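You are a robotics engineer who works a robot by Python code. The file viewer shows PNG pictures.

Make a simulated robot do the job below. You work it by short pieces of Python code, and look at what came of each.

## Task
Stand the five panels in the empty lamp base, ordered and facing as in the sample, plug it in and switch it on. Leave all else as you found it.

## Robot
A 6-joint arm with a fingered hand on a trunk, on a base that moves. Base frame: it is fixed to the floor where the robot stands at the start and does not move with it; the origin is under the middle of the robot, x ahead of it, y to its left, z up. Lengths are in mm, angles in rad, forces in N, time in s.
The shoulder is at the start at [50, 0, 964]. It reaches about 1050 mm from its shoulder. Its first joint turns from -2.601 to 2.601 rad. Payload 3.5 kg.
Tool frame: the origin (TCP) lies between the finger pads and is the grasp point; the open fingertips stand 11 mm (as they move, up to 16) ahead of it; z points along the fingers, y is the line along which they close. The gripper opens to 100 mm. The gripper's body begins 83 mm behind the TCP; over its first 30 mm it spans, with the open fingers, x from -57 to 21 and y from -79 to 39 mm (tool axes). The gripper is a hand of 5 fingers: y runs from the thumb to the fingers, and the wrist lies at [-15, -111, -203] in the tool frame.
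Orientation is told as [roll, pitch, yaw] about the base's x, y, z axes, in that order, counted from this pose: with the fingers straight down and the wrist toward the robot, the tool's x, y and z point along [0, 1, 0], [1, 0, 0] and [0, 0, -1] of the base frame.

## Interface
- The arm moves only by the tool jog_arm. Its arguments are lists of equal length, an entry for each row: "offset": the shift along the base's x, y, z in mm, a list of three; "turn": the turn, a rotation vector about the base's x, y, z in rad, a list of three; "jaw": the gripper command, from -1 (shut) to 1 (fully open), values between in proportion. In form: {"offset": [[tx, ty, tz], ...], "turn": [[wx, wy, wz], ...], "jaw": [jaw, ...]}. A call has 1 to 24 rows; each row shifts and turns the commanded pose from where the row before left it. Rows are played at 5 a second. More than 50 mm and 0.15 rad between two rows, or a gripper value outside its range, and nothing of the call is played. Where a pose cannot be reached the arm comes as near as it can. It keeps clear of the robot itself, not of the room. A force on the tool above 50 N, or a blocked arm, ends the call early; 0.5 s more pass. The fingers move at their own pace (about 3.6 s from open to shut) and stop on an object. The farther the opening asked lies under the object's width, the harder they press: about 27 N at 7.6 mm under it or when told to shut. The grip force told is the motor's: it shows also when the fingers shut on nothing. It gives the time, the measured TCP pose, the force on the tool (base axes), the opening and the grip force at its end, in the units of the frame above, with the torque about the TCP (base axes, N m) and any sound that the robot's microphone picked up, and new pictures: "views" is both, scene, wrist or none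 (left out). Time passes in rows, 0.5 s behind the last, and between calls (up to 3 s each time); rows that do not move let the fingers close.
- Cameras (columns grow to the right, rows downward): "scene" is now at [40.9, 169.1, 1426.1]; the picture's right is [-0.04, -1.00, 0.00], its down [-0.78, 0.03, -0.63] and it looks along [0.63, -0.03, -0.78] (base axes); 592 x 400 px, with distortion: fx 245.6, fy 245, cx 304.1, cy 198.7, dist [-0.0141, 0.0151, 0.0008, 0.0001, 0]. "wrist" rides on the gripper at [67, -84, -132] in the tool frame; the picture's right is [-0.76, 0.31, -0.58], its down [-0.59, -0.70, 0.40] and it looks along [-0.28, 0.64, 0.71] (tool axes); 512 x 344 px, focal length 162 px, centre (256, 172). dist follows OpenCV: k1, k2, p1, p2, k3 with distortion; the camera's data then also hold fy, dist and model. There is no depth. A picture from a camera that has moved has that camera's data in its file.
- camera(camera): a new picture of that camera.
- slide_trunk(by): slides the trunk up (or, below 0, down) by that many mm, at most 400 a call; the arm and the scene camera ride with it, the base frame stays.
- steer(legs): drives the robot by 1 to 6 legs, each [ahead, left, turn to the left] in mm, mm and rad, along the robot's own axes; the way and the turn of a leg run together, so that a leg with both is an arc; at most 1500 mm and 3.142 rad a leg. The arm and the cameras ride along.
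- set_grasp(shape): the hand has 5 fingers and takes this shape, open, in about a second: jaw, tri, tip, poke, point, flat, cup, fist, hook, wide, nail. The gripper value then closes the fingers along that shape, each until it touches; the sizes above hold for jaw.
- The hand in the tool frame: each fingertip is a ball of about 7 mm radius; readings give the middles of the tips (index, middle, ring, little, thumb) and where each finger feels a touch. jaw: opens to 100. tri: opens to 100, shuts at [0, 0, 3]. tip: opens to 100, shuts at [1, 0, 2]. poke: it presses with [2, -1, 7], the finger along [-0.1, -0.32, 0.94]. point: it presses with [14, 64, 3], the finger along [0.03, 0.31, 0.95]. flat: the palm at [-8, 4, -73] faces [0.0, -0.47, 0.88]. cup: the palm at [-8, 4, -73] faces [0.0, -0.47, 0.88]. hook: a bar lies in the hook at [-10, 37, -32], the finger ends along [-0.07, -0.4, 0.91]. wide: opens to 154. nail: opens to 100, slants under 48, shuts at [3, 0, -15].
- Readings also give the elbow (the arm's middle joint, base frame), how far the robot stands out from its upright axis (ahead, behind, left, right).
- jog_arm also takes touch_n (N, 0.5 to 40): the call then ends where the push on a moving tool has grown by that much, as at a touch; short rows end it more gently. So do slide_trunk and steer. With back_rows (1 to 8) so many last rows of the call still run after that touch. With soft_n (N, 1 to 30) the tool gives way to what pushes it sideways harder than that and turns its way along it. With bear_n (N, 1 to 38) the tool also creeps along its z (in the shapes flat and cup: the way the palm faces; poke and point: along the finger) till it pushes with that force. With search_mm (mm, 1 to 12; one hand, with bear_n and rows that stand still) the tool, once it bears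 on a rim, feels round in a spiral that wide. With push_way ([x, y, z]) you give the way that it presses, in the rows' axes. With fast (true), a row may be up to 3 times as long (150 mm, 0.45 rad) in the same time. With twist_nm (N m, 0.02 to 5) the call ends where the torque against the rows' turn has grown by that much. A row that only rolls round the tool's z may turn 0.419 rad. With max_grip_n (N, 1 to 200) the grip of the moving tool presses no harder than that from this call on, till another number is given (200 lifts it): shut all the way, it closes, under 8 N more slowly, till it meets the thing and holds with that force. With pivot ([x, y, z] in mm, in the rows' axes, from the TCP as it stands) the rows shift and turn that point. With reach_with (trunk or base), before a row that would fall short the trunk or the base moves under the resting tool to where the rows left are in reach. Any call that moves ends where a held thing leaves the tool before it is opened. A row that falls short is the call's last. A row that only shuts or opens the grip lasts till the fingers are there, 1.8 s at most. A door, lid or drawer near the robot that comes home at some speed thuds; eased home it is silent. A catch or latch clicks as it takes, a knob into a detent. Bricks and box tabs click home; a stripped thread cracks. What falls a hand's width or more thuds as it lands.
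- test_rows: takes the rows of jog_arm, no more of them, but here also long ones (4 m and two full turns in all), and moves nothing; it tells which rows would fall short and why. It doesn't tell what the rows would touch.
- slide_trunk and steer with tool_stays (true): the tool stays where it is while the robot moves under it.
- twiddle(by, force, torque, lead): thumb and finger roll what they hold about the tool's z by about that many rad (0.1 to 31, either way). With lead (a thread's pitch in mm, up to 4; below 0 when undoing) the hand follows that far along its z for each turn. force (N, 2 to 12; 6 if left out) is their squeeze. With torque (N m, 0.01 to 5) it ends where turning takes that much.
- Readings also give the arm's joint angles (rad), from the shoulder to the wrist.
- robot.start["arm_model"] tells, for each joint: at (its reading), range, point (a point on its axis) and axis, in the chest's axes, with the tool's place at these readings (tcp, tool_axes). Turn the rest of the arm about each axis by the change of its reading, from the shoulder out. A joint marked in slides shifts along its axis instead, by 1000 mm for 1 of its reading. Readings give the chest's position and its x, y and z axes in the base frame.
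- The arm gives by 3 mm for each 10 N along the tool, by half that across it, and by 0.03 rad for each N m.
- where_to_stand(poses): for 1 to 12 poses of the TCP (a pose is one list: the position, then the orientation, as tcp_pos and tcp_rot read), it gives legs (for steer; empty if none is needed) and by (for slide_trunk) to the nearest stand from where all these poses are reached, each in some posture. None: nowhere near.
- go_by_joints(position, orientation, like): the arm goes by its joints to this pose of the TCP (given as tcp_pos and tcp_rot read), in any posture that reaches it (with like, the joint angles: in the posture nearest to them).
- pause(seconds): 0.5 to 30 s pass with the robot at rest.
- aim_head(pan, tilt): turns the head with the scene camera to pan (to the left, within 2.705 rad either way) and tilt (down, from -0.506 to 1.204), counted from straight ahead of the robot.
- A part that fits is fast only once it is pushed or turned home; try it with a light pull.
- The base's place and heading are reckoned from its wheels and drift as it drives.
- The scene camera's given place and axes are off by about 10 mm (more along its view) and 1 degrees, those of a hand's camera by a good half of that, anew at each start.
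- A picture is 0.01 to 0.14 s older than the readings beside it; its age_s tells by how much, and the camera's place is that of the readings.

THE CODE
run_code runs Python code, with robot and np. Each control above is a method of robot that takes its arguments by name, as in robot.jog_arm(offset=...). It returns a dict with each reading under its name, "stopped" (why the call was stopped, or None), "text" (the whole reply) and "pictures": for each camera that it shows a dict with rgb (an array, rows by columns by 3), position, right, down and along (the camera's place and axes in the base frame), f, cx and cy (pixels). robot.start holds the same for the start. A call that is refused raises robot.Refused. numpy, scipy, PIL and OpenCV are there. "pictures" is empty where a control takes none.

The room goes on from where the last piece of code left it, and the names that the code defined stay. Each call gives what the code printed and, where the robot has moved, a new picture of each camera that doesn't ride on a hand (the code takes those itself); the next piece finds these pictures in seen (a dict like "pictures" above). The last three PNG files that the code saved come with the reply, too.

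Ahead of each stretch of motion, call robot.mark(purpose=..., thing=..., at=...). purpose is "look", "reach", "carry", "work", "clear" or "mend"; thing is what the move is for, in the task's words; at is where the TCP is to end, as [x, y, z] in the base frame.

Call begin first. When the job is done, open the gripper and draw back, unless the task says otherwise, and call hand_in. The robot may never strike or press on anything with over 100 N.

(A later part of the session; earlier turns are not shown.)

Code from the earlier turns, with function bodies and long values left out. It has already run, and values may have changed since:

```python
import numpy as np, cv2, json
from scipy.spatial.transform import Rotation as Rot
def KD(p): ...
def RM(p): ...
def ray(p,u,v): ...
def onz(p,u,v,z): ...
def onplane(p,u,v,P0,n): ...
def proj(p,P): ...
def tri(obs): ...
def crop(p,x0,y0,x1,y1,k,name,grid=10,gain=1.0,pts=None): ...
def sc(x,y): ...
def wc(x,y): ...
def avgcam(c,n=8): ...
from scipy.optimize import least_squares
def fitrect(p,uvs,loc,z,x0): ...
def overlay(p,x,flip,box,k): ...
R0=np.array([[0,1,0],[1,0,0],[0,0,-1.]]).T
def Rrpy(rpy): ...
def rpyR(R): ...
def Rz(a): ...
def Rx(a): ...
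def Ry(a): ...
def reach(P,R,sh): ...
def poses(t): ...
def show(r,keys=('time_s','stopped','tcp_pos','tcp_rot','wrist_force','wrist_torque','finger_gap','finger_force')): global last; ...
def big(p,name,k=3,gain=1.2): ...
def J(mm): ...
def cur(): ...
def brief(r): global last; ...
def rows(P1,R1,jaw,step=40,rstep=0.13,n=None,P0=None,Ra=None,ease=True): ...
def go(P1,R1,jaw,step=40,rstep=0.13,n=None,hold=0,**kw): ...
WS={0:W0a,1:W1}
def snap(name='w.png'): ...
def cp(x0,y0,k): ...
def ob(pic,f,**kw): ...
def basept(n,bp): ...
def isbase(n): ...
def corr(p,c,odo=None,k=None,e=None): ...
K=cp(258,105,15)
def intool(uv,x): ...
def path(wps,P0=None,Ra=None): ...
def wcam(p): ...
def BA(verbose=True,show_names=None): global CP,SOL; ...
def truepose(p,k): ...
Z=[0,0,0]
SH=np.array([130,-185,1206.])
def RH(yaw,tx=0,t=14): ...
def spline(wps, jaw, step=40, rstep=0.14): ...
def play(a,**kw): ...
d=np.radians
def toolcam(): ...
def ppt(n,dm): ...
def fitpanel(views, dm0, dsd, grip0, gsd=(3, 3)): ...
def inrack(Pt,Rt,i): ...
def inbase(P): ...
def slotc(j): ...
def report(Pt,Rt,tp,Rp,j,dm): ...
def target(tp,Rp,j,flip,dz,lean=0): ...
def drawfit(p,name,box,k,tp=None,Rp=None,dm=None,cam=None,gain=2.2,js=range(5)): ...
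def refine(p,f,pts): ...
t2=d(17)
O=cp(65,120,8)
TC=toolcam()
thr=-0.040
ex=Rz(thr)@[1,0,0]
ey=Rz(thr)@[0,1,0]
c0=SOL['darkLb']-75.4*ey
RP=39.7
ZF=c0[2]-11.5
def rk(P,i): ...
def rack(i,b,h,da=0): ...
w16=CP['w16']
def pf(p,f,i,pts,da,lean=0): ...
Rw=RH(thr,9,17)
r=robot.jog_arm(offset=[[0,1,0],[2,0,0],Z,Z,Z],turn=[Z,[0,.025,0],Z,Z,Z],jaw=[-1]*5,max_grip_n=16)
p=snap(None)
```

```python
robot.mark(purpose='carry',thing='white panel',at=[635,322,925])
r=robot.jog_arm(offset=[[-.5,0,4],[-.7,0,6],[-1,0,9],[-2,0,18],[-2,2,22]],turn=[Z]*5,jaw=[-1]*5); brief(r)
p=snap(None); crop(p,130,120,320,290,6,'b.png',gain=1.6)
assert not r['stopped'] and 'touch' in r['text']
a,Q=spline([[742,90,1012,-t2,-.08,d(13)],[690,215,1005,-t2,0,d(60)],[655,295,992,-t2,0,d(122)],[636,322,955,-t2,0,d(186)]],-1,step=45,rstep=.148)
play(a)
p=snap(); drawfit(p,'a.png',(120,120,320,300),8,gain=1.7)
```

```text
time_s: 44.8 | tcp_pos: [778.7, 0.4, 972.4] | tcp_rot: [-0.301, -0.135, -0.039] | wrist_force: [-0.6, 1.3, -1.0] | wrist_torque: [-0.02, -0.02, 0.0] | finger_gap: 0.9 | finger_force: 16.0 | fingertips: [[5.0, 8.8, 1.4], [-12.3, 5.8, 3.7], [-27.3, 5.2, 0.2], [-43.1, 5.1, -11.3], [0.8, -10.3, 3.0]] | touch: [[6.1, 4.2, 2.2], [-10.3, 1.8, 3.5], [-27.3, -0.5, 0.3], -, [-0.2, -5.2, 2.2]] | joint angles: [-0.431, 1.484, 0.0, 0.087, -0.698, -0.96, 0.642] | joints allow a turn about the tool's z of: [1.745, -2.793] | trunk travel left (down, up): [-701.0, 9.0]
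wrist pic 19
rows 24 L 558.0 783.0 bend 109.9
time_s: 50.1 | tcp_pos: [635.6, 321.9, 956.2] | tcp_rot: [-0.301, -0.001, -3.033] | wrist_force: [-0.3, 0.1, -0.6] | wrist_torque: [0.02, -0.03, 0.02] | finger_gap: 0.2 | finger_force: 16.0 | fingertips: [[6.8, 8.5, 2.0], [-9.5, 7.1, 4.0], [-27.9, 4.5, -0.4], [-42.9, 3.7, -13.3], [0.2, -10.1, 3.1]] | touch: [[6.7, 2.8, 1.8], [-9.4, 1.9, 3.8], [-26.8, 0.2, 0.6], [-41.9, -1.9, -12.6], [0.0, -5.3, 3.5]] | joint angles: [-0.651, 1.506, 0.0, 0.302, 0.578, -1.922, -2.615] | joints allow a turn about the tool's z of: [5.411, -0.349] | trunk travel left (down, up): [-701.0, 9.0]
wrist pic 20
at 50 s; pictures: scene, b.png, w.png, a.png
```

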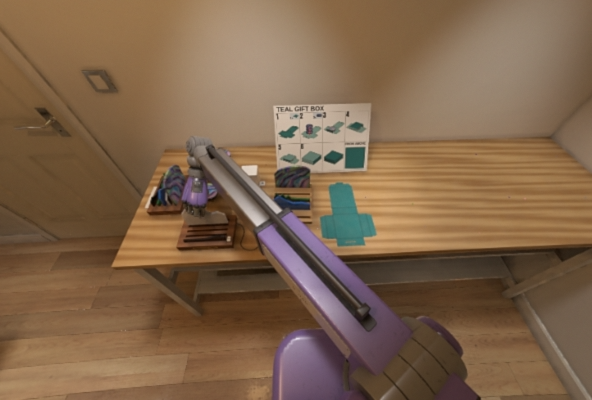

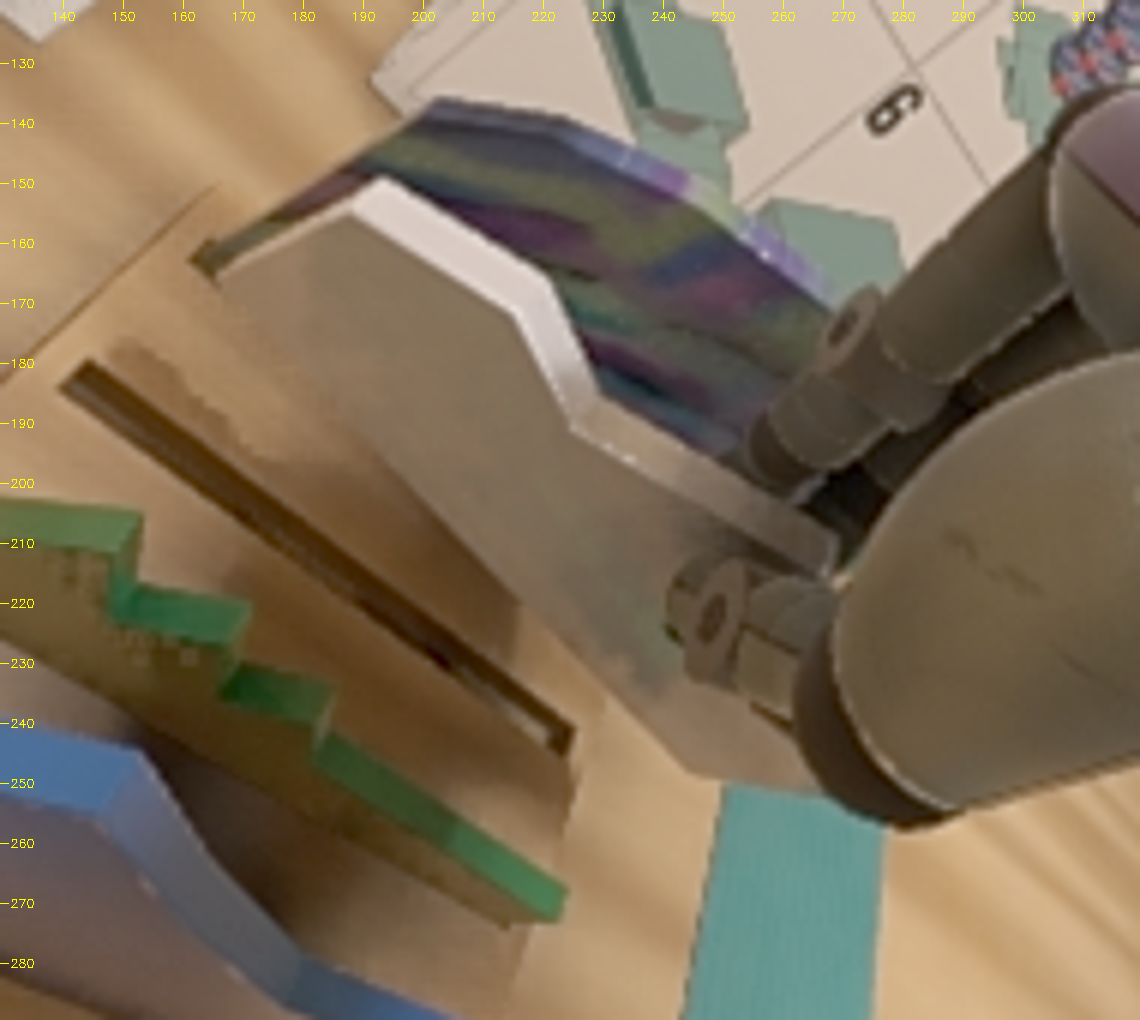

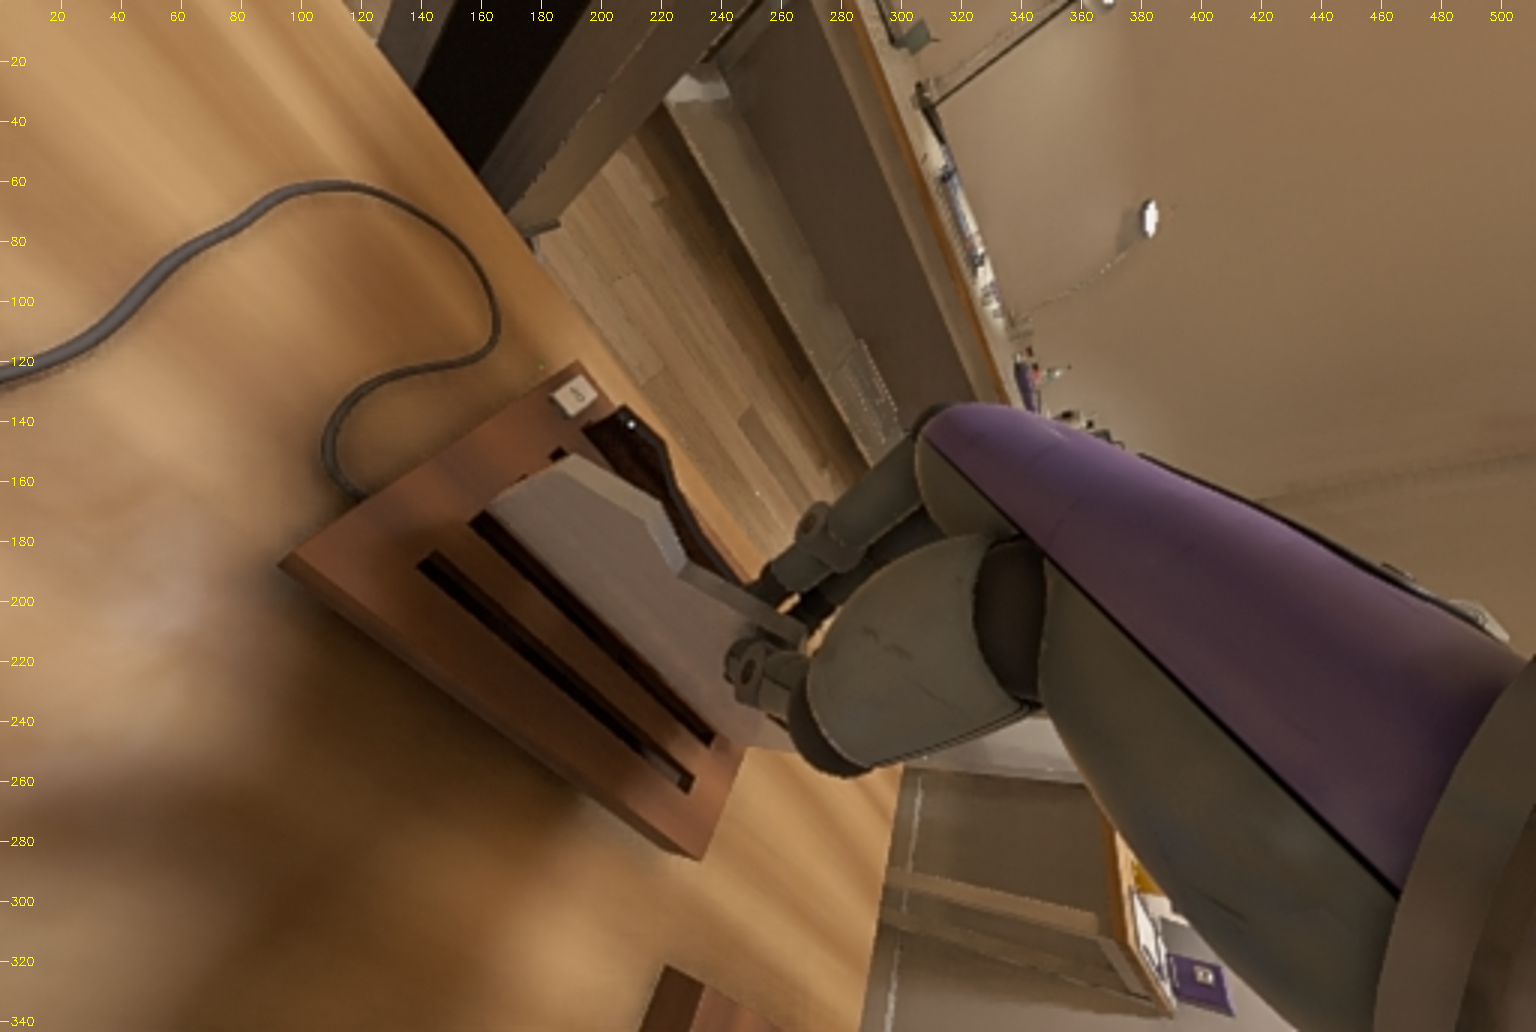

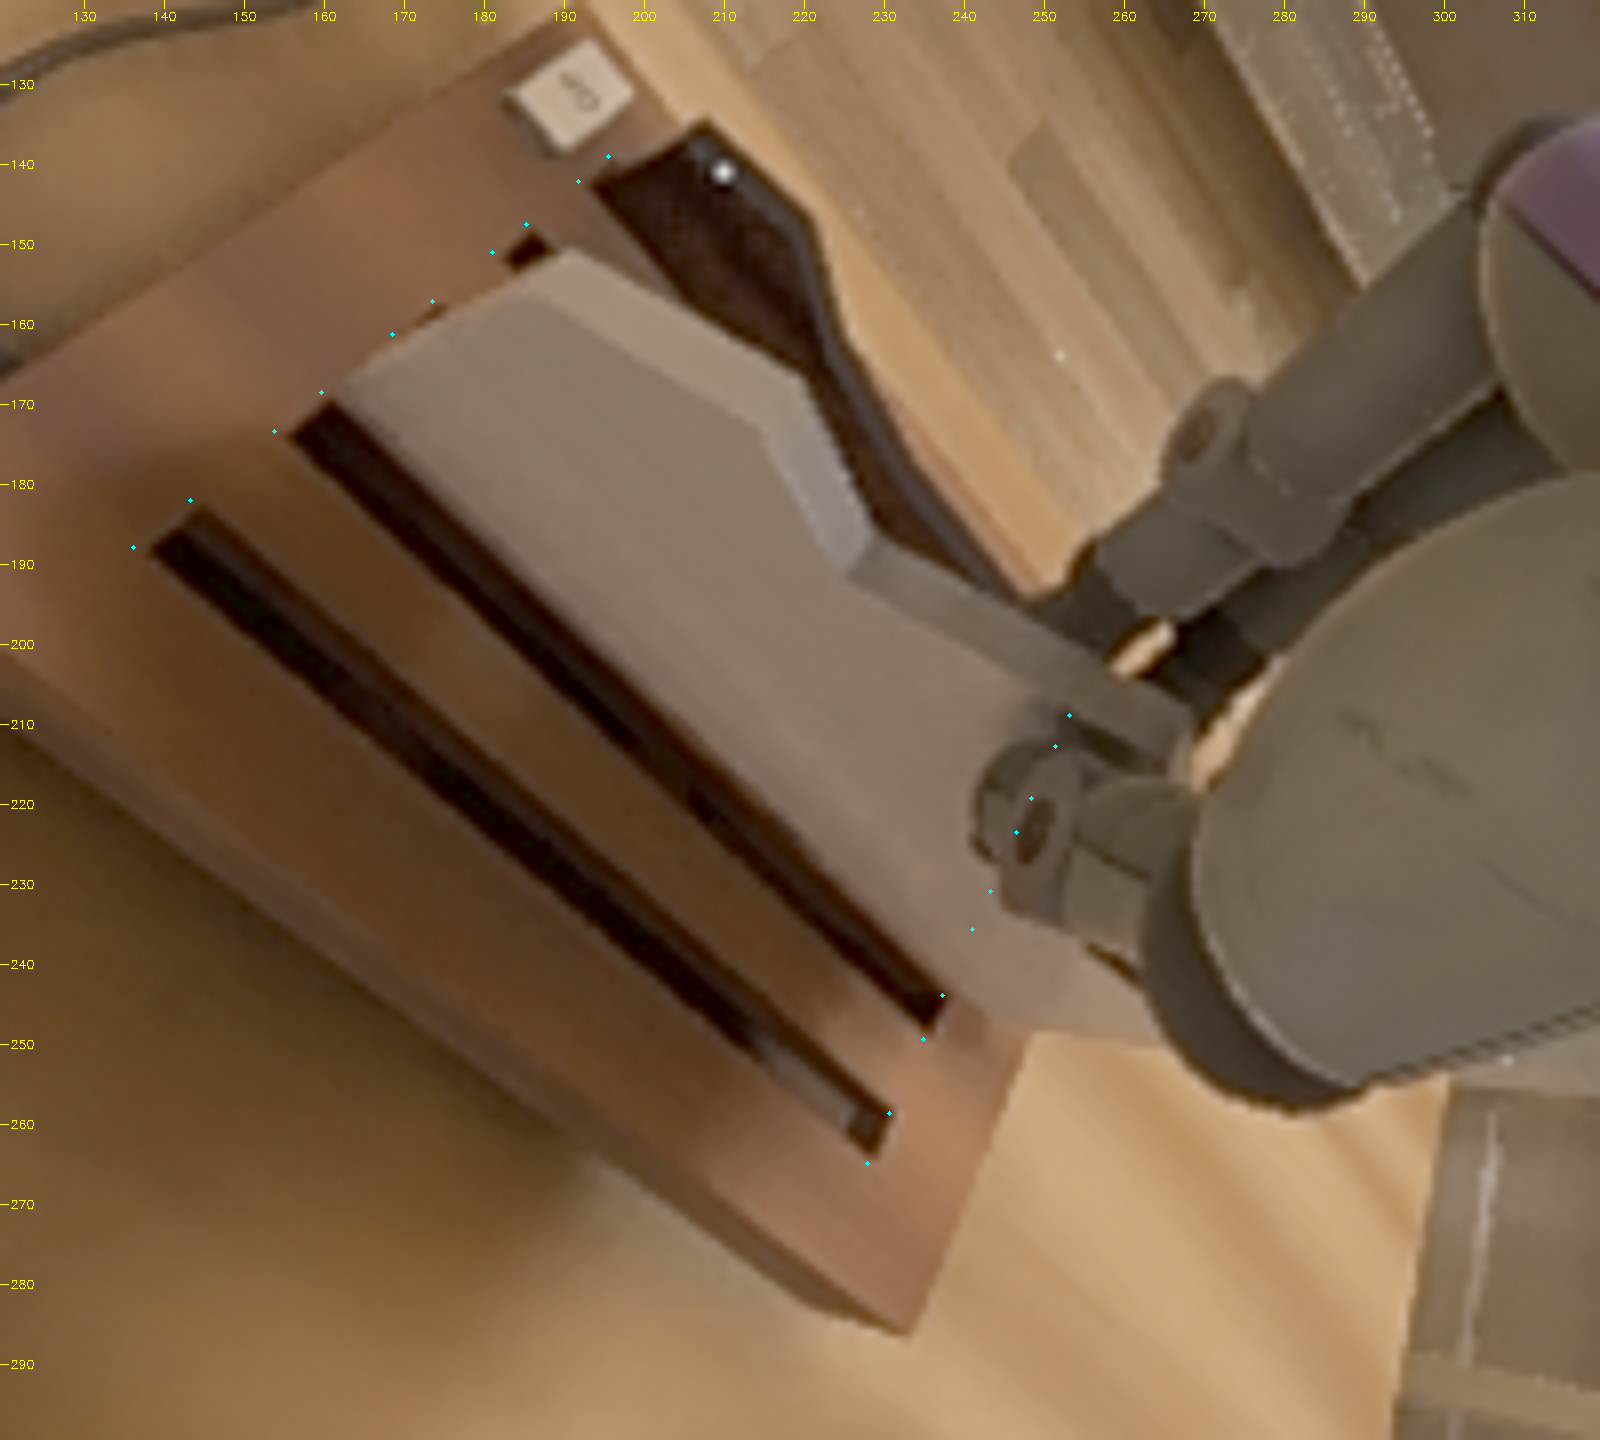

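```python
def fitpanel2(VT,views,grip0,t,Lp0=149.7,th0=7.2):
    # VT: vertices name->(u,h); N*/F* lie on the ends, *b on the foot. Point names: vertex+'t'/'f' (thumb or finger face)
    vn=list(VT); nv=len(vn); Rp=Ry(-np.radians(t)); V0=np.array([VT[k] for k in vn],float); o=4+2*nv
    def pt(x,k):
        i=vn.index(k[:-1]); u,h=x[4+2*i:6+2*i]
        if k[0] in 'NF': u=x[0]/2*(1 if k[0]=='N' else -1)
        if k[1]=='b': h=0
        return np.array([u,x[1]/2*(-1 if k[-1]=='t' else 1),-h])
    x0=[Lp0,th0,*grip0,*V0.ravel()]
    for v in views:
        if 'rack' in v:
            Pt,Rt,i=v['rack']; x0+=list(Rt.T@(rack(i,0,0)-Pt))+list(Rot.from_matrix(Rt.T@Rz(thr)@R0).as_rotvec())
        else: x0+=list(-Rp.T@[grip0[0],0,-grip0[1]]+[0,0,2.5])+list(Rot.from_matrix(Rp.T).as_rotvec())
    x0=np.array(x0); lab=[]
    def f(x):
        res=[[(x[0]-Lp0)/.5,(x[1]-th0)/.3],(x[2:4]-grip0)/4,(x[4:o]-V0.ravel())/1.2]; lab.clear(); lab.extend(['pr']*o)
        for i,v in enumerate(views):
            tt=x[o+6*i:o+3+6*i];R=Rot.from_rotvec(x[o+3+6*i:o+6+6*i]).as_matrix()
            for k,q in v['pts'].items():
                uv=np.array(v['f'](*q))
                if '_' in k:
                    a,b=proj(TC,[tt+R@pt(x,q) for q in k.split('_')[:2]]); e=(b-a)/np.linalg.norm(b-a); res.append([(e[0]*(uv[1]-a[1])-e[1]*(uv[0]-a[0]))/.35]); lab.append((i,k))
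                else: res.append((proj(TC,tt+R@pt(x,k))[0]-uv)/.4); lab.extend([(i,k)]*2)
            if 'y' in v:
                g=R.T@(np.array([0.5,v['y'],2.5])-tt); res.append([(g[0]-x[2])/.7,g[1]/.8,(-g[2]-x[3])/.7]); lab.extend([(i,'grip')]*3)
            if 'rack' in v:
                Pt,Rt,j=v['rack']; c=Pt+Rt@tt-rack(j,0,0); u=Rt@R[:,0]
                res.append([c@ex/1.,c@ey/1.,c[2]/1.5,u@ex/.008,u[2]/.005]); lab.extend([(i,'rack')]*5)
        return np.concatenate(res)
    r=least_squares(f,x0,x_scale='jac',loss='soft_l1',f_scale=2); x=r.x; sd=np.sqrt(np.diag(np.linalg.inv(r.jac.T@r.jac)))
    print('L,th,grip',x[:4],'V',x[4:o].round(1),'rms',r.fun.std().round(2),[(lab[i],r.fun[i].round(1)) for i in np.where(abs(r.fun)>2)[0]])
    out=[]
    for i in range(len(views)):
        tt=x[o+6*i:o+3+6*i];R=Rot.from_rotvec(x[o+3+6*i:o+6+6*i]).as_matrix(); out.append((tt,R))
        print(' t',tt,'rot deg',np.degrees(Rot.from_matrix(Rp@R).as_rotvec()),'sd',sd[o+6*i:o+3+6*i].round(2),np.degrees(sd[o+3+6*i:o+6+6*i]).round(2))
    return out,x[:2]
def mp(k): return np.array(WS[k]['r']['tcp_pos']),Rrpy(WS[k]['r']['tcp_rot'])
VW=dict(Nb=(75,0),Fb=(-75,0),Nt=(75,49),Ft=(-75,61),p1=(51.5,64.5),v1=(29,58),p2=(-3.5,83),v2=(-20,73),p3=(-41,103))
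w16v=dict(f=O,rack=(*truepose(WS[16],'w16'),3),pts=dict(Ntt=(777,393),p1t=(984,477),v1t=(1077,593),p2t=(1349,692),v2t=(1373,765),p3t=(1606,811),Ntf=(814,350),p1f=(1019,430),v1f=(1105,550),p2f=(1375,652),p3f=(1614,770)))
w18v=dict(f=cp(150,110,7),y=-.9,rack=(*mp(18),3),pts=dict(Ntt=(222,364),Ntf=(262,318),p1t=(437,468),p1f=(478,419),v1t=(514,594),v1f=(550,546),p2t=(818,735),p2f=(840,682)))
w19v=dict(f=cp(130,120,6),y=-1.,pts=dict(Ntt=(351,215),Ntf=(385,175),p1t=(511,312),p1f=(547,272),v1t=(570,430),v1f=(601,391),p2f=(838,536),Fbt=(690,774),Nbt_Fbt=(480,562)))
f20=cp(120,120,8)
w20v=dict(f=f20,y=-1.2,pts=dict(Nbt=(335,391),Ntt=(524,298),Ntf=(572,245),p1t=(754,430),p1f=(802,374),v1t=(842,582),v1f=(878,530),p2t=(1166,760),p2f=(1196,708),Fbt=(988,1024),Nbt_Fbt=(600,645),Nbt_Fbt_2=(800,840),Fbt_Ftt=(1160,1045)))
out,dmW=fitpanel2(VW,[w16v,w18v,w19v,w20v],np.array([-2.5,63]),17)
tp,Rp=out[-1]
P,R=refine(WS[20],f20,dict(s0Rb=(589,188),s1Rf=(536,229),s1Rb=(502,260),s3Rf=(330,396),s3Rb=(286,437),s4Rf=(202,505),s4Rb=(147,551),s3Lf=(950,993),s3Lb=(932,1036),s4Lf=(896,1109),s4Lb=(874,1160),b_BL=(911,1341),btnFR=(590,35),btnFL=(639,92),btnBL=(568,153)))
report(P,R,tp,Rp,3,dmW)
Pg,Rg=target(tp,Rp,3,1,3.5,lean=0); print(Pg,rpyR(Rg),reach(Pg,Rg,SH))
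```

```text
L,th,grip [149.234   8.289  -2.947  64.07 ] V [ 75.    0.  -75.    0.   75.   49.2 -75.   61.   52.1  65.3  30.1  57.9  -3.9  83.1 -19.3  73.4 -41.  102.3] rms 0.85 [('pr', np.float64(3.6)), ((0, 'p2t'), np.float64(2.4)), ((1, 'v1t'), np.float64(2.4)), ((2, 'Ntt'), np.float64(-2.1)), ((2, 'Ntt'), np.float64(-2.1))]
 t [ 36.178   2.937 111.298] rot deg [ 7.148 -0.067 -0.167] sd [0.4  0.85 0.84] [0.74 0.27 0.3 ]
 t [22.16  -1.053 62.796] rot deg [0.105 0.228 0.769] sd [0.41 0.89 0.67] [0.76 0.27 0.31]
 t [20.993  3.872 62.832] rot deg [-4.288 -0.686  6.961] sd [0.43 0.52 0.77] [0.48 0.4  0.41]
 t [22.438  2.31  63.034] rot deg [-2.547  0.37   4.523] sd [0.31 0.36 0.69] [0.33 0.31 0.23]
refine [ 1.598 -1.343 -0.578 -0.001 -0.004 -0.002] rms px 0.3
  end 1 [ -0.547 -77.783  18.04 ]
  end -1 [-1.987 71.442 17.325]
  up [0.042 0.005 0.999]
[635.657 323.362 941.475] [-0.301  0.045 -3.045] (np.float64(775.49406412326), np.float64(1.865576143397412))
at 50 s; pictures: none, as the robot has not moved
```

```python
Pg,Rg=target(tp,Rp,3,1,3.5,lean=0.02)
r=robot.jog_arm(**rows(Pg,Rg,-1,n=3,P0=P,Ra=R)); brief(r)
p=snap(None); crop(p,130,125,290,300,9,'a.png',gain=1.8)
```

```text
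time_s: 51.2 | tcp_pos: [636.6, 324.2, 941.1] | tcp_rot: [-0.3, 0.024, -3.042] | wrist_force: [0.1, 0.0, -1.5] | wrist_torque: [0.01, 0.03, 0.0] | finger_gap: 0.2 | finger_force: 16.2 | fingertips: [[6.8, 8.5, 2.0], [-9.5, 7.1, 4.0], [-27.7, 5.0, 0.1], [-42.9, 3.7, -13.3], [0.7, -10.0, 4.3]] | touch: [[8.8, 3.5, 2.0], [-9.5, 2.1, 4.1], [-27.7, -0.7, -0.3], -, [0.2, -4.9, 2.0]] | joint angles: [-0.656, 1.491, 0.0, 0.3, 0.565, -1.883, -2.621] | joints allow a turn about the tool's z of: [5.411, -0.349] | trunk travel left (down, up): [-701.0, 9.0]
wrist pic 21
at 51 s; pictures: scene, a.png
```

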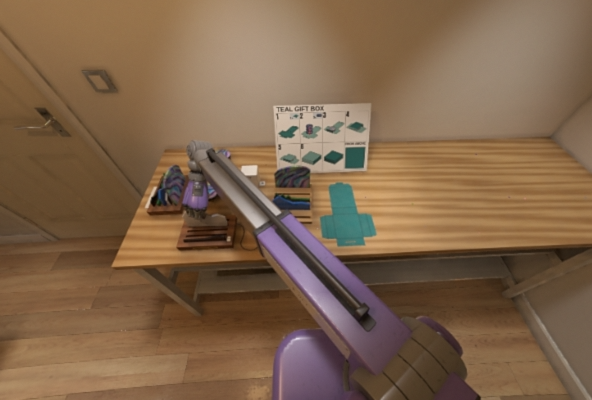

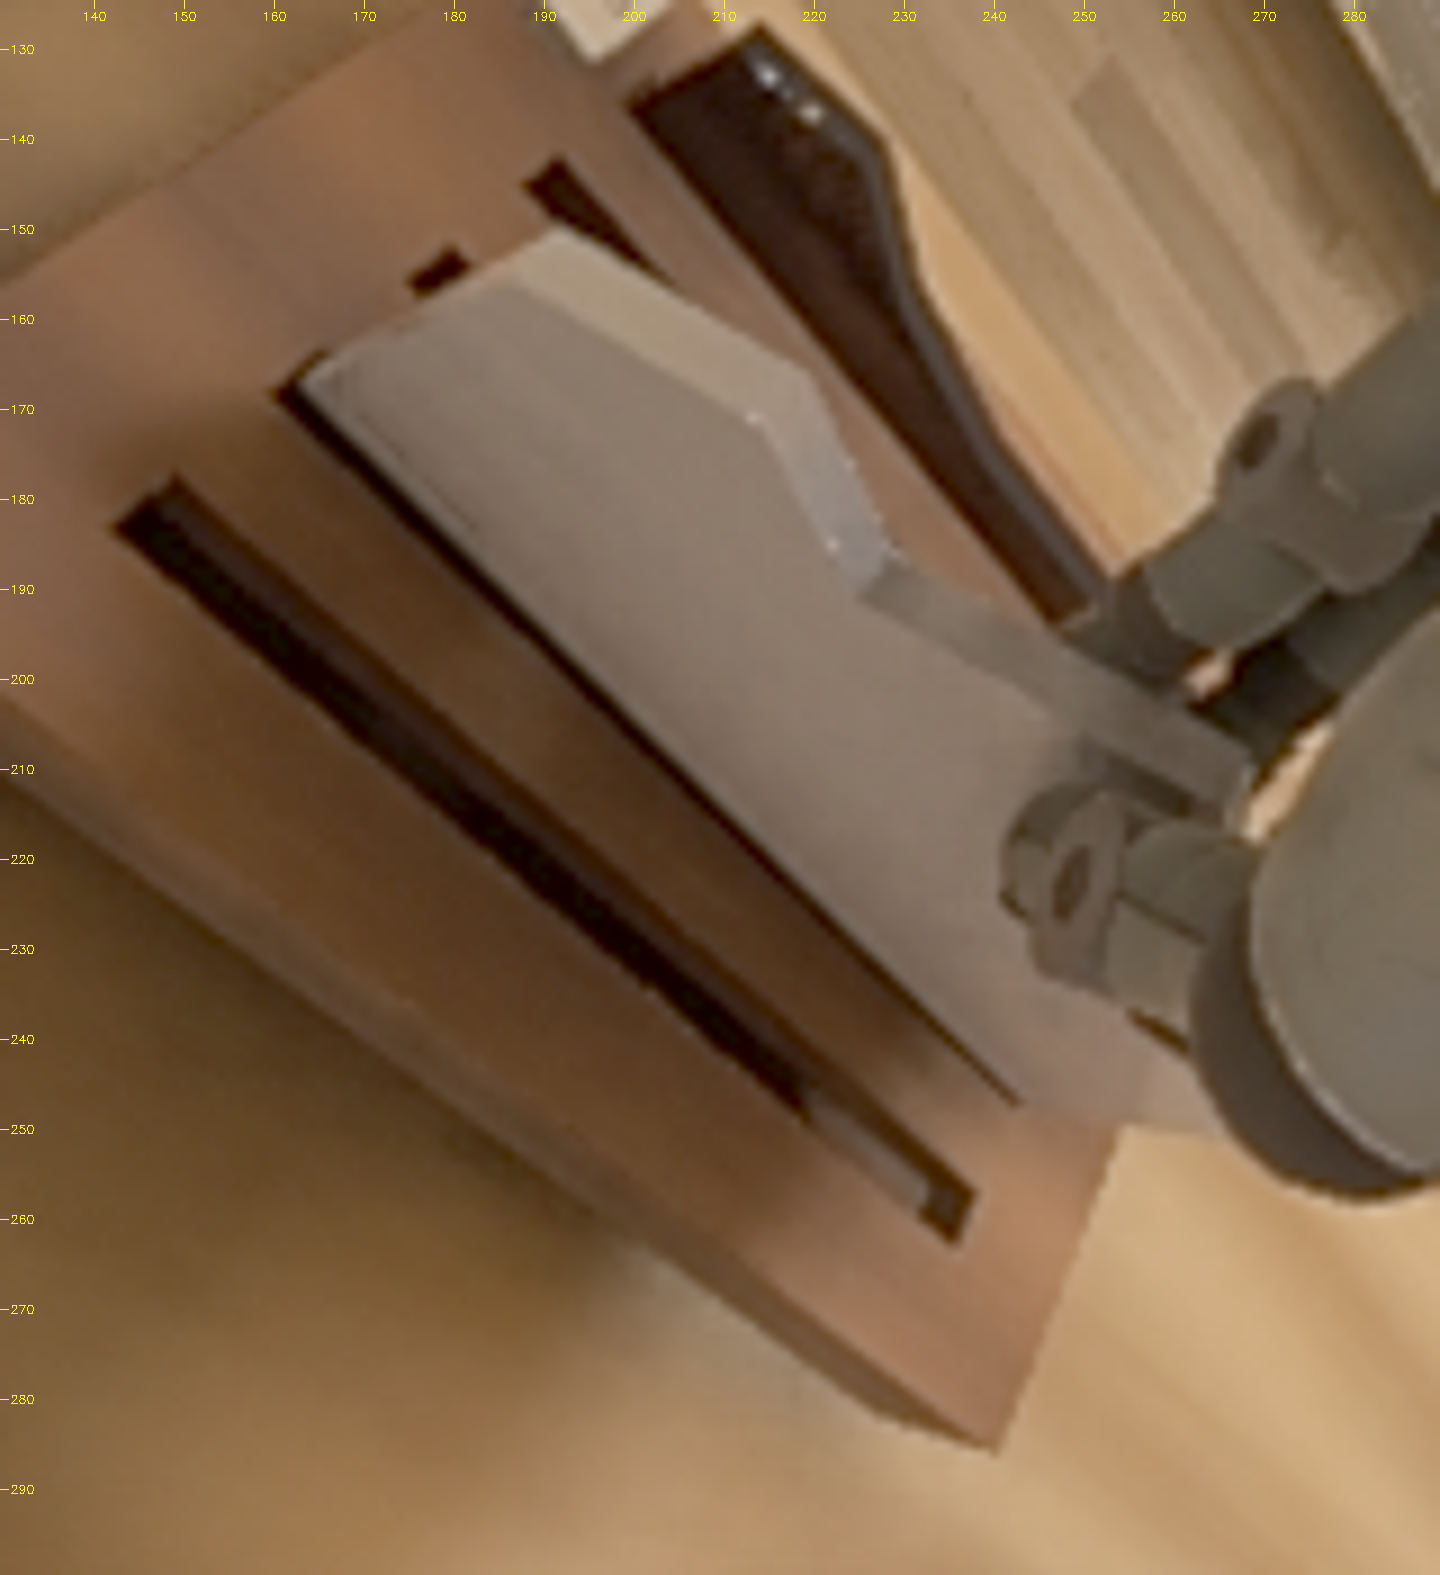

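```python
f21=cp(130,125,9)
w21v=dict(f=f21,y=-1.2,pts=dict(Nbt=(295,385),Ntt=(503,283),Ntf=(558,227),p1t=(760,433),p1f=(812,372),v1t=(857,603),v1f=(896,547),p2t=(1222,806),p2f=(1256,750),Fbt=(1028,1108),Nbt_Fbt=(550,637),Nbt_Fbt_2=(880,960),Fbt_Ftt=(1215,1137)))
out,dmW=fitpanel2(VW,[w16v,w18v,w20v,w21v],np.array([-2.5,63]),17,th0=8)
tp,Rp=out[-1]
P,R=refine(WS[21],f21,dict(s0Rb=(622,106),s1Rf=(559,153),s1Rb=(519,185),s2Rf=(453,244),s2Rb=(403,281),s3Rf=(322,348),s3Rb=(271,394),s4Rf=(176,474),s4Rb=(109,528),s3Lb=(1020,1110),s4Lf=(977,1193),s4Lb=(958,1250),b_BL=(998,1458)))
report(P,R,tp,Rp,3,dmW)
```

```text
L,th,grip [149.183   8.273  -3.104  64.147] V [ 75.   -0.  -75.    0.   75.   48.9 -75.   61.   52.   65.1  30.   57.9  -3.7  83.2 -19.3  73.5 -40.8 102.4] rms 0.7 [((0, 'p2t'), np.float64(2.2)), ((1, 'v1t'), np.float64(2.7))]
 t [ 36.22    3.041 111.219] rot deg [ 7.022 -0.07  -0.075] sd [0.39 0.85 0.83] [0.74 0.27 0.3 ]
 t [22.184 -0.901 62.758] rot deg [-0.073  0.221  0.9  ] sd [0.4  0.9  0.66] [0.77 0.27 0.31]
 t [22.494  2.311 62.994] rot deg [-2.566  0.382  4.604] sd [0.3  0.35 0.68] [0.33 0.3  0.22]
 t [22.132  2.978 62.804] rot deg [-3.144 -0.112  5.236] sd [0.28 0.34 0.66] [0.33 0.29 0.21]
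refine [ 0.527 -0.668 -0.333 -0.002  0.    -0.   ] rms px 0.2
  end 1 [ -1.339 -74.635   2.905]
  end -1 [ 0.12  74.54   3.288]
  up [ 0.032 -0.003  0.999]
at 51 s; pictures: none, as the robot has not moved
```

```python
r=robot.jog_arm(offset=[[.4,0,-1]]+[[0,0,-1.5]]*5,turn=[[0,0,.009]]+[Z]*5,jaw=[-1]*6,touch_n=3.5); brief(r)
p=snap(None); crop(p,130,125,290,300,8,'a.png',gain=1.8); report(*cur(),tp,Rp,3,dmW)
```

```text
time_s: 53.0 | tcp_pos: [636.3, 323.4, 935.1] | tcp_rot: [-0.298, 0.024, -3.033] | wrist_force: [-0.7, 0.3, -0.5] | wrist_torque: [-0.01, -0.01, -0.02] | finger_gap: 0.2 | finger_force: 16.4 | fingertips: [[6.8, 8.5, 2.0], [-9.5, 7.1, 4.0], [-27.7, 5.0, 0.1], [-42.6, 4.4, -11.9], [0.7, -10.0, 4.3]] | touch: [[6.8, 4.1, 2.1], [-10.6, 2.3, 4.1], [-27.7, -0.3, 0.1], [-41.7, -2.6, -12.6], [-0.1, -4.9, 2.5]] | joint angles: [-0.656, 1.484, 0.0, 0.3, 0.56, -1.883, -2.634] | joints allow a turn about the tool's z of: [5.411, -0.349] | trunk travel left (down, up): [-701.0, 9.0] | stopped in row 6: the force on the tool changed by as much as was asked; the commanded pose now lies on the row's line, as far along as the tool got
wrist pic 22
  end 1 [ -1.426 -74.743  -2.79 ]
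  end -1 [-1.322 74.439 -2.353]
  up [ 0.031 -0.003  1.   ]
at 53 s; pictures: scene, a.png
```

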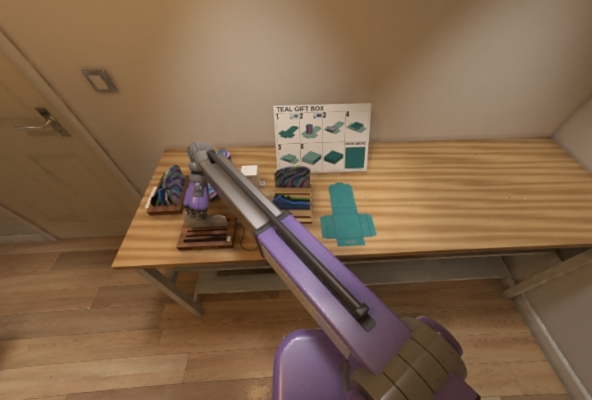

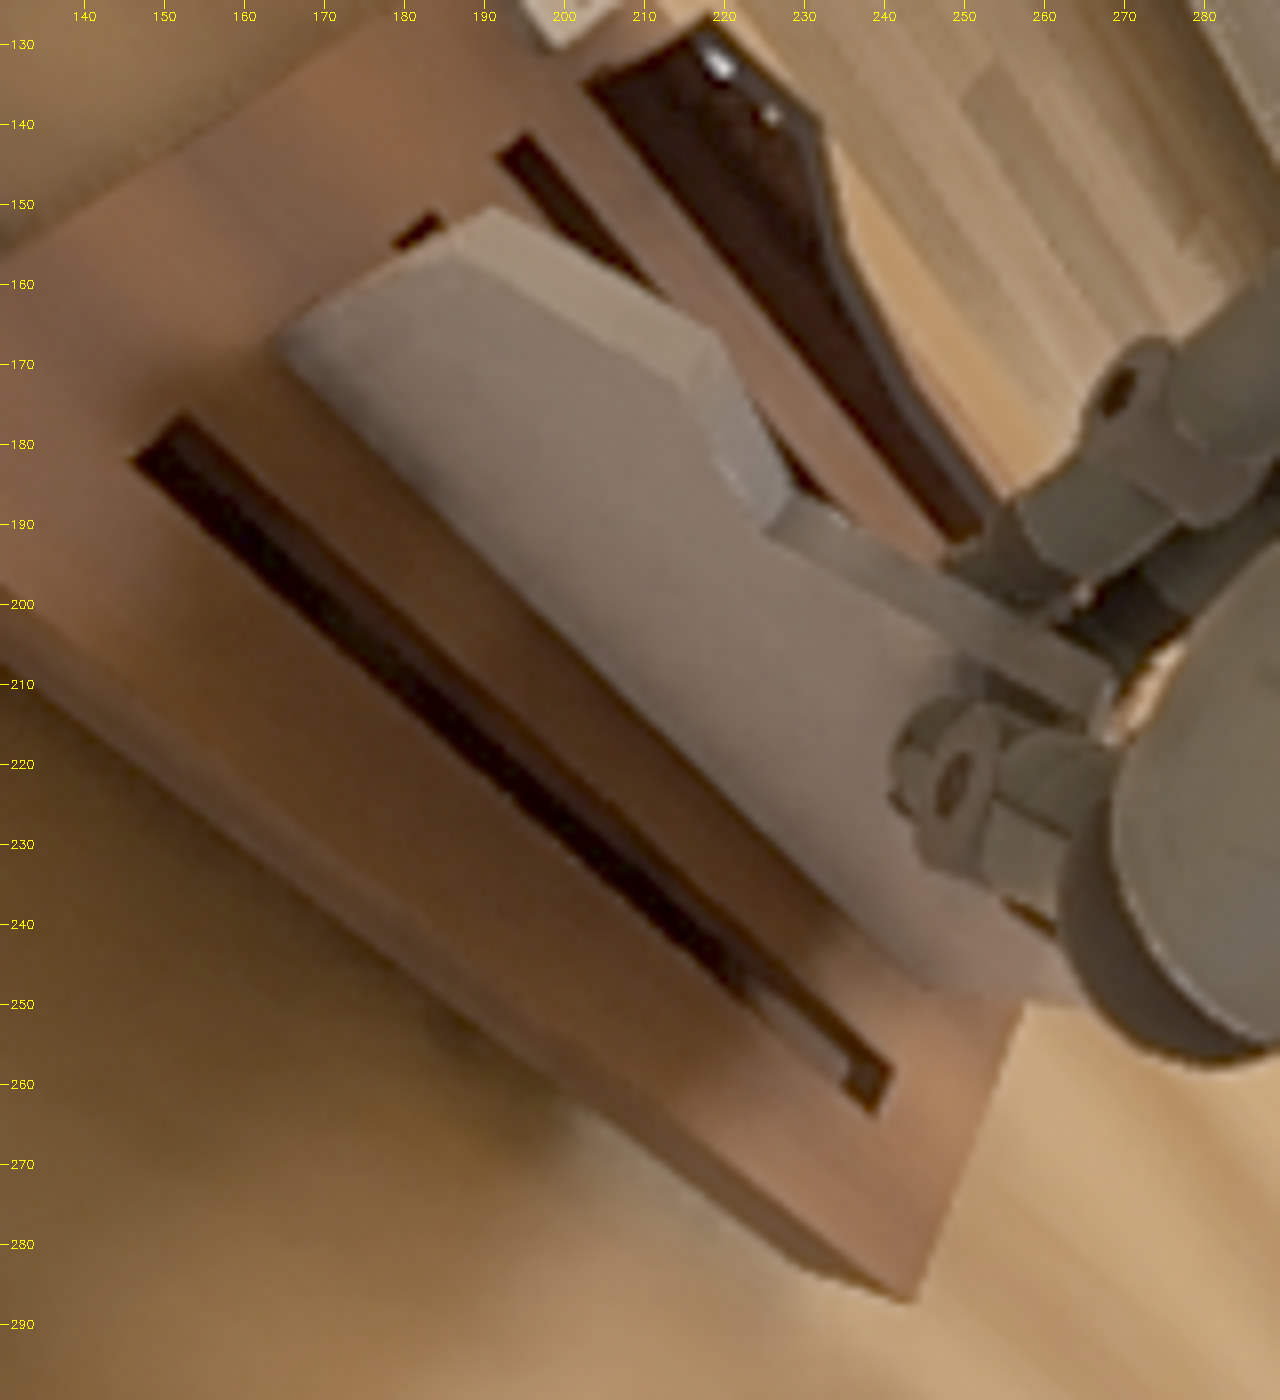

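```python
r=robot.jog_arm(offset=[[-.3,0,-2]]*3+[[0,0,-1.5]]*4,turn=[Z]*7,jaw=[-1]*7,touch_n=5); brief(r)
p=snap(None); crop(p,130,125,290,300,8,'a.png',gain=1.8); report(*cur(),tp,Rp,3,dmW)
```

```text
time_s: 55.2 | tcp_pos: [636.2, 323.8, 926.6] | tcp_rot: [-0.299, 0.023, -3.031] | wrist_force: [0.4, 1.0, 1.4] | wrist_torque: [0.01, 0.0, 0.02] | finger_gap: 0.2 | finger_force: 16.2 | fingertips: [[6.8, 8.5, 2.0], [-9.5, 7.1, 4.0], [-27.7, 5.0, 0.1], [-42.3, 3.9, -13.7], [0.7, -10.0, 4.3]] | touch: [[8.1, 4.3, 1.7], [-10.8, 2.2, 2.8], [-27.1, -1.0, -0.5], [-41.9, -2.5, -12.8], [0.6, -5.3, 3.3]] | joint angles: [-0.658, 1.471, 0.0, 0.3, 0.559, -1.873, -2.639] | joints allow a turn about the tool's z of: [5.411, -0.349] | trunk travel left (down, up): [-701.0, 9.0] | stopped in row 7: the force on the tool changed by as much as was asked; the commanded pose now lies on the row's line, as far along as the tool got
wrist pic 23
  end 1 [ -1.435 -74.283 -11.359]
  end -1 [ -1.633  74.899 -10.787]
  up [ 0.032 -0.004  0.999]
at 55 s; pictures: scene, a.png
```

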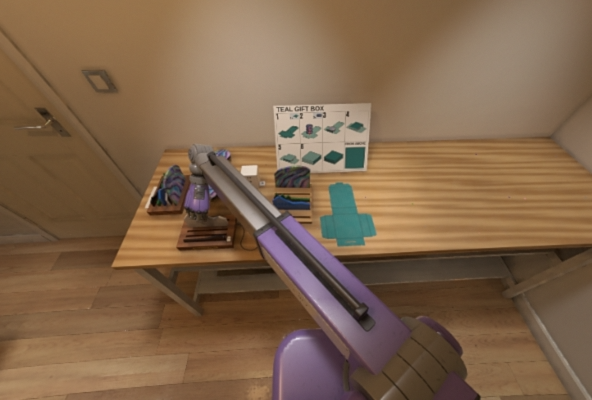

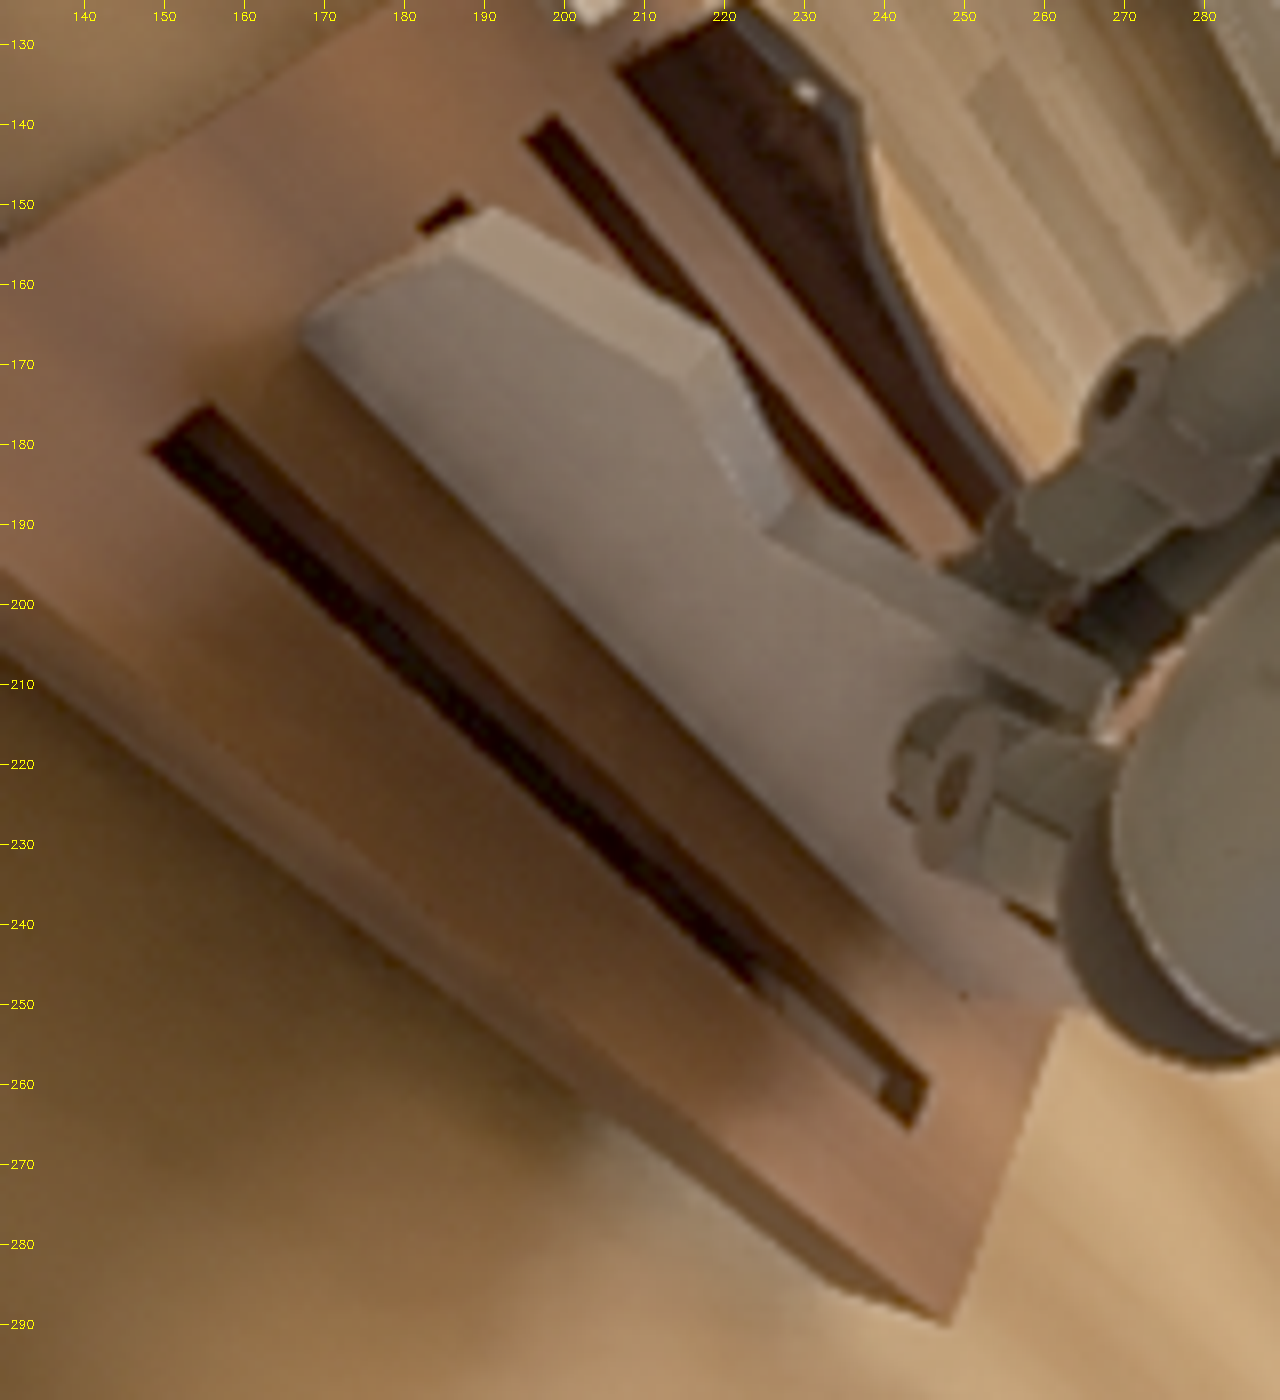

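```python
robot.mark(purpose='clear',thing='white panel',at=[637,323,975])
r=robot.jog_arm(offset=[Z,Z,Z,[0,0,16],[0,-3,32]],turn=[Z]*5,jaw=[J(22)]*5); brief(r)
p=snap(None); drawfit(p,'b.png',(100,110,300,300),6,gain=1.6)
assert not r['stopped']
robot.mark(purpose='reach',thing='green panel',at=rack(2,-2,30.5).tolist())
pg=rack(2,-2,80,0)
a,Q=spline([[650,285,995,-t2,0,d(130)],[680,205,1000,-.2,0,d(62)],[725,85,985,-.08,0,d(14)],[*pg,d(3),0,thr]],J(22),step=48,rstep=.149)
play(a)
p=snap(None); crop(p,130,100,340,300,7,'a.png',gain=1.5); print(rk(cur()[0],2))
```

```text
time_s: 57.9 | tcp_pos: [635.1, 319.9, 975.3] | tcp_rot: [-0.298, 0.022, -3.032] | wrist_force: [0.4, -0.4, -0.1] | wrist_torque: [-0.01, 0.0, 0.02] | finger_gap: 20.0 | finger_force: 0.1 | fingertips: [[6.0, 17.8, 4.0], [-10.9, 19.4, 3.6], [-26.5, 18.4, -0.1], [-42.2, 21.0, -11.2], [0.0, -18.7, 3.1]] | joint angles: [-0.653, 1.532, 0.0, 0.295, 0.569, -1.925, -2.608] | joints allow a turn about the tool's z of: [5.411, -0.349] | trunk travel left (down, up): [-701.0, 9.0]
wrist pic 24
rows 24 L 541.0 777.0 bend 110.4
time_s: 63.4 | tcp_pos: [752.6, 0.4, 927.2] | tcp_rot: [0.048, 0.008, -0.041] | wrist_force: [0.1, 0.4, -0.4] | wrist_torque: [0.01, 0.01, 0.0] | finger_gap: 20.0 | finger_force: 0.1 | fingertips: [[6.0, 17.8, 4.0], [-10.9, 19.4, 3.6], [-26.5, 18.4, -0.1], [-42.2, 21.0, -11.2], [0.0, -18.7, 3.1]] | joint angles: [-0.312, 1.431, 0.0, 0.063, -0.232, -0.824, 0.473] | joints allow a turn about the tool's z of: [2.094, -2.793] | trunk travel left (down, up): [-701.0, 9.0]
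wrist pic 25
[0.5, -1.0, 78.4]
at 63 s; pictures: scene, b.png, a.png
```

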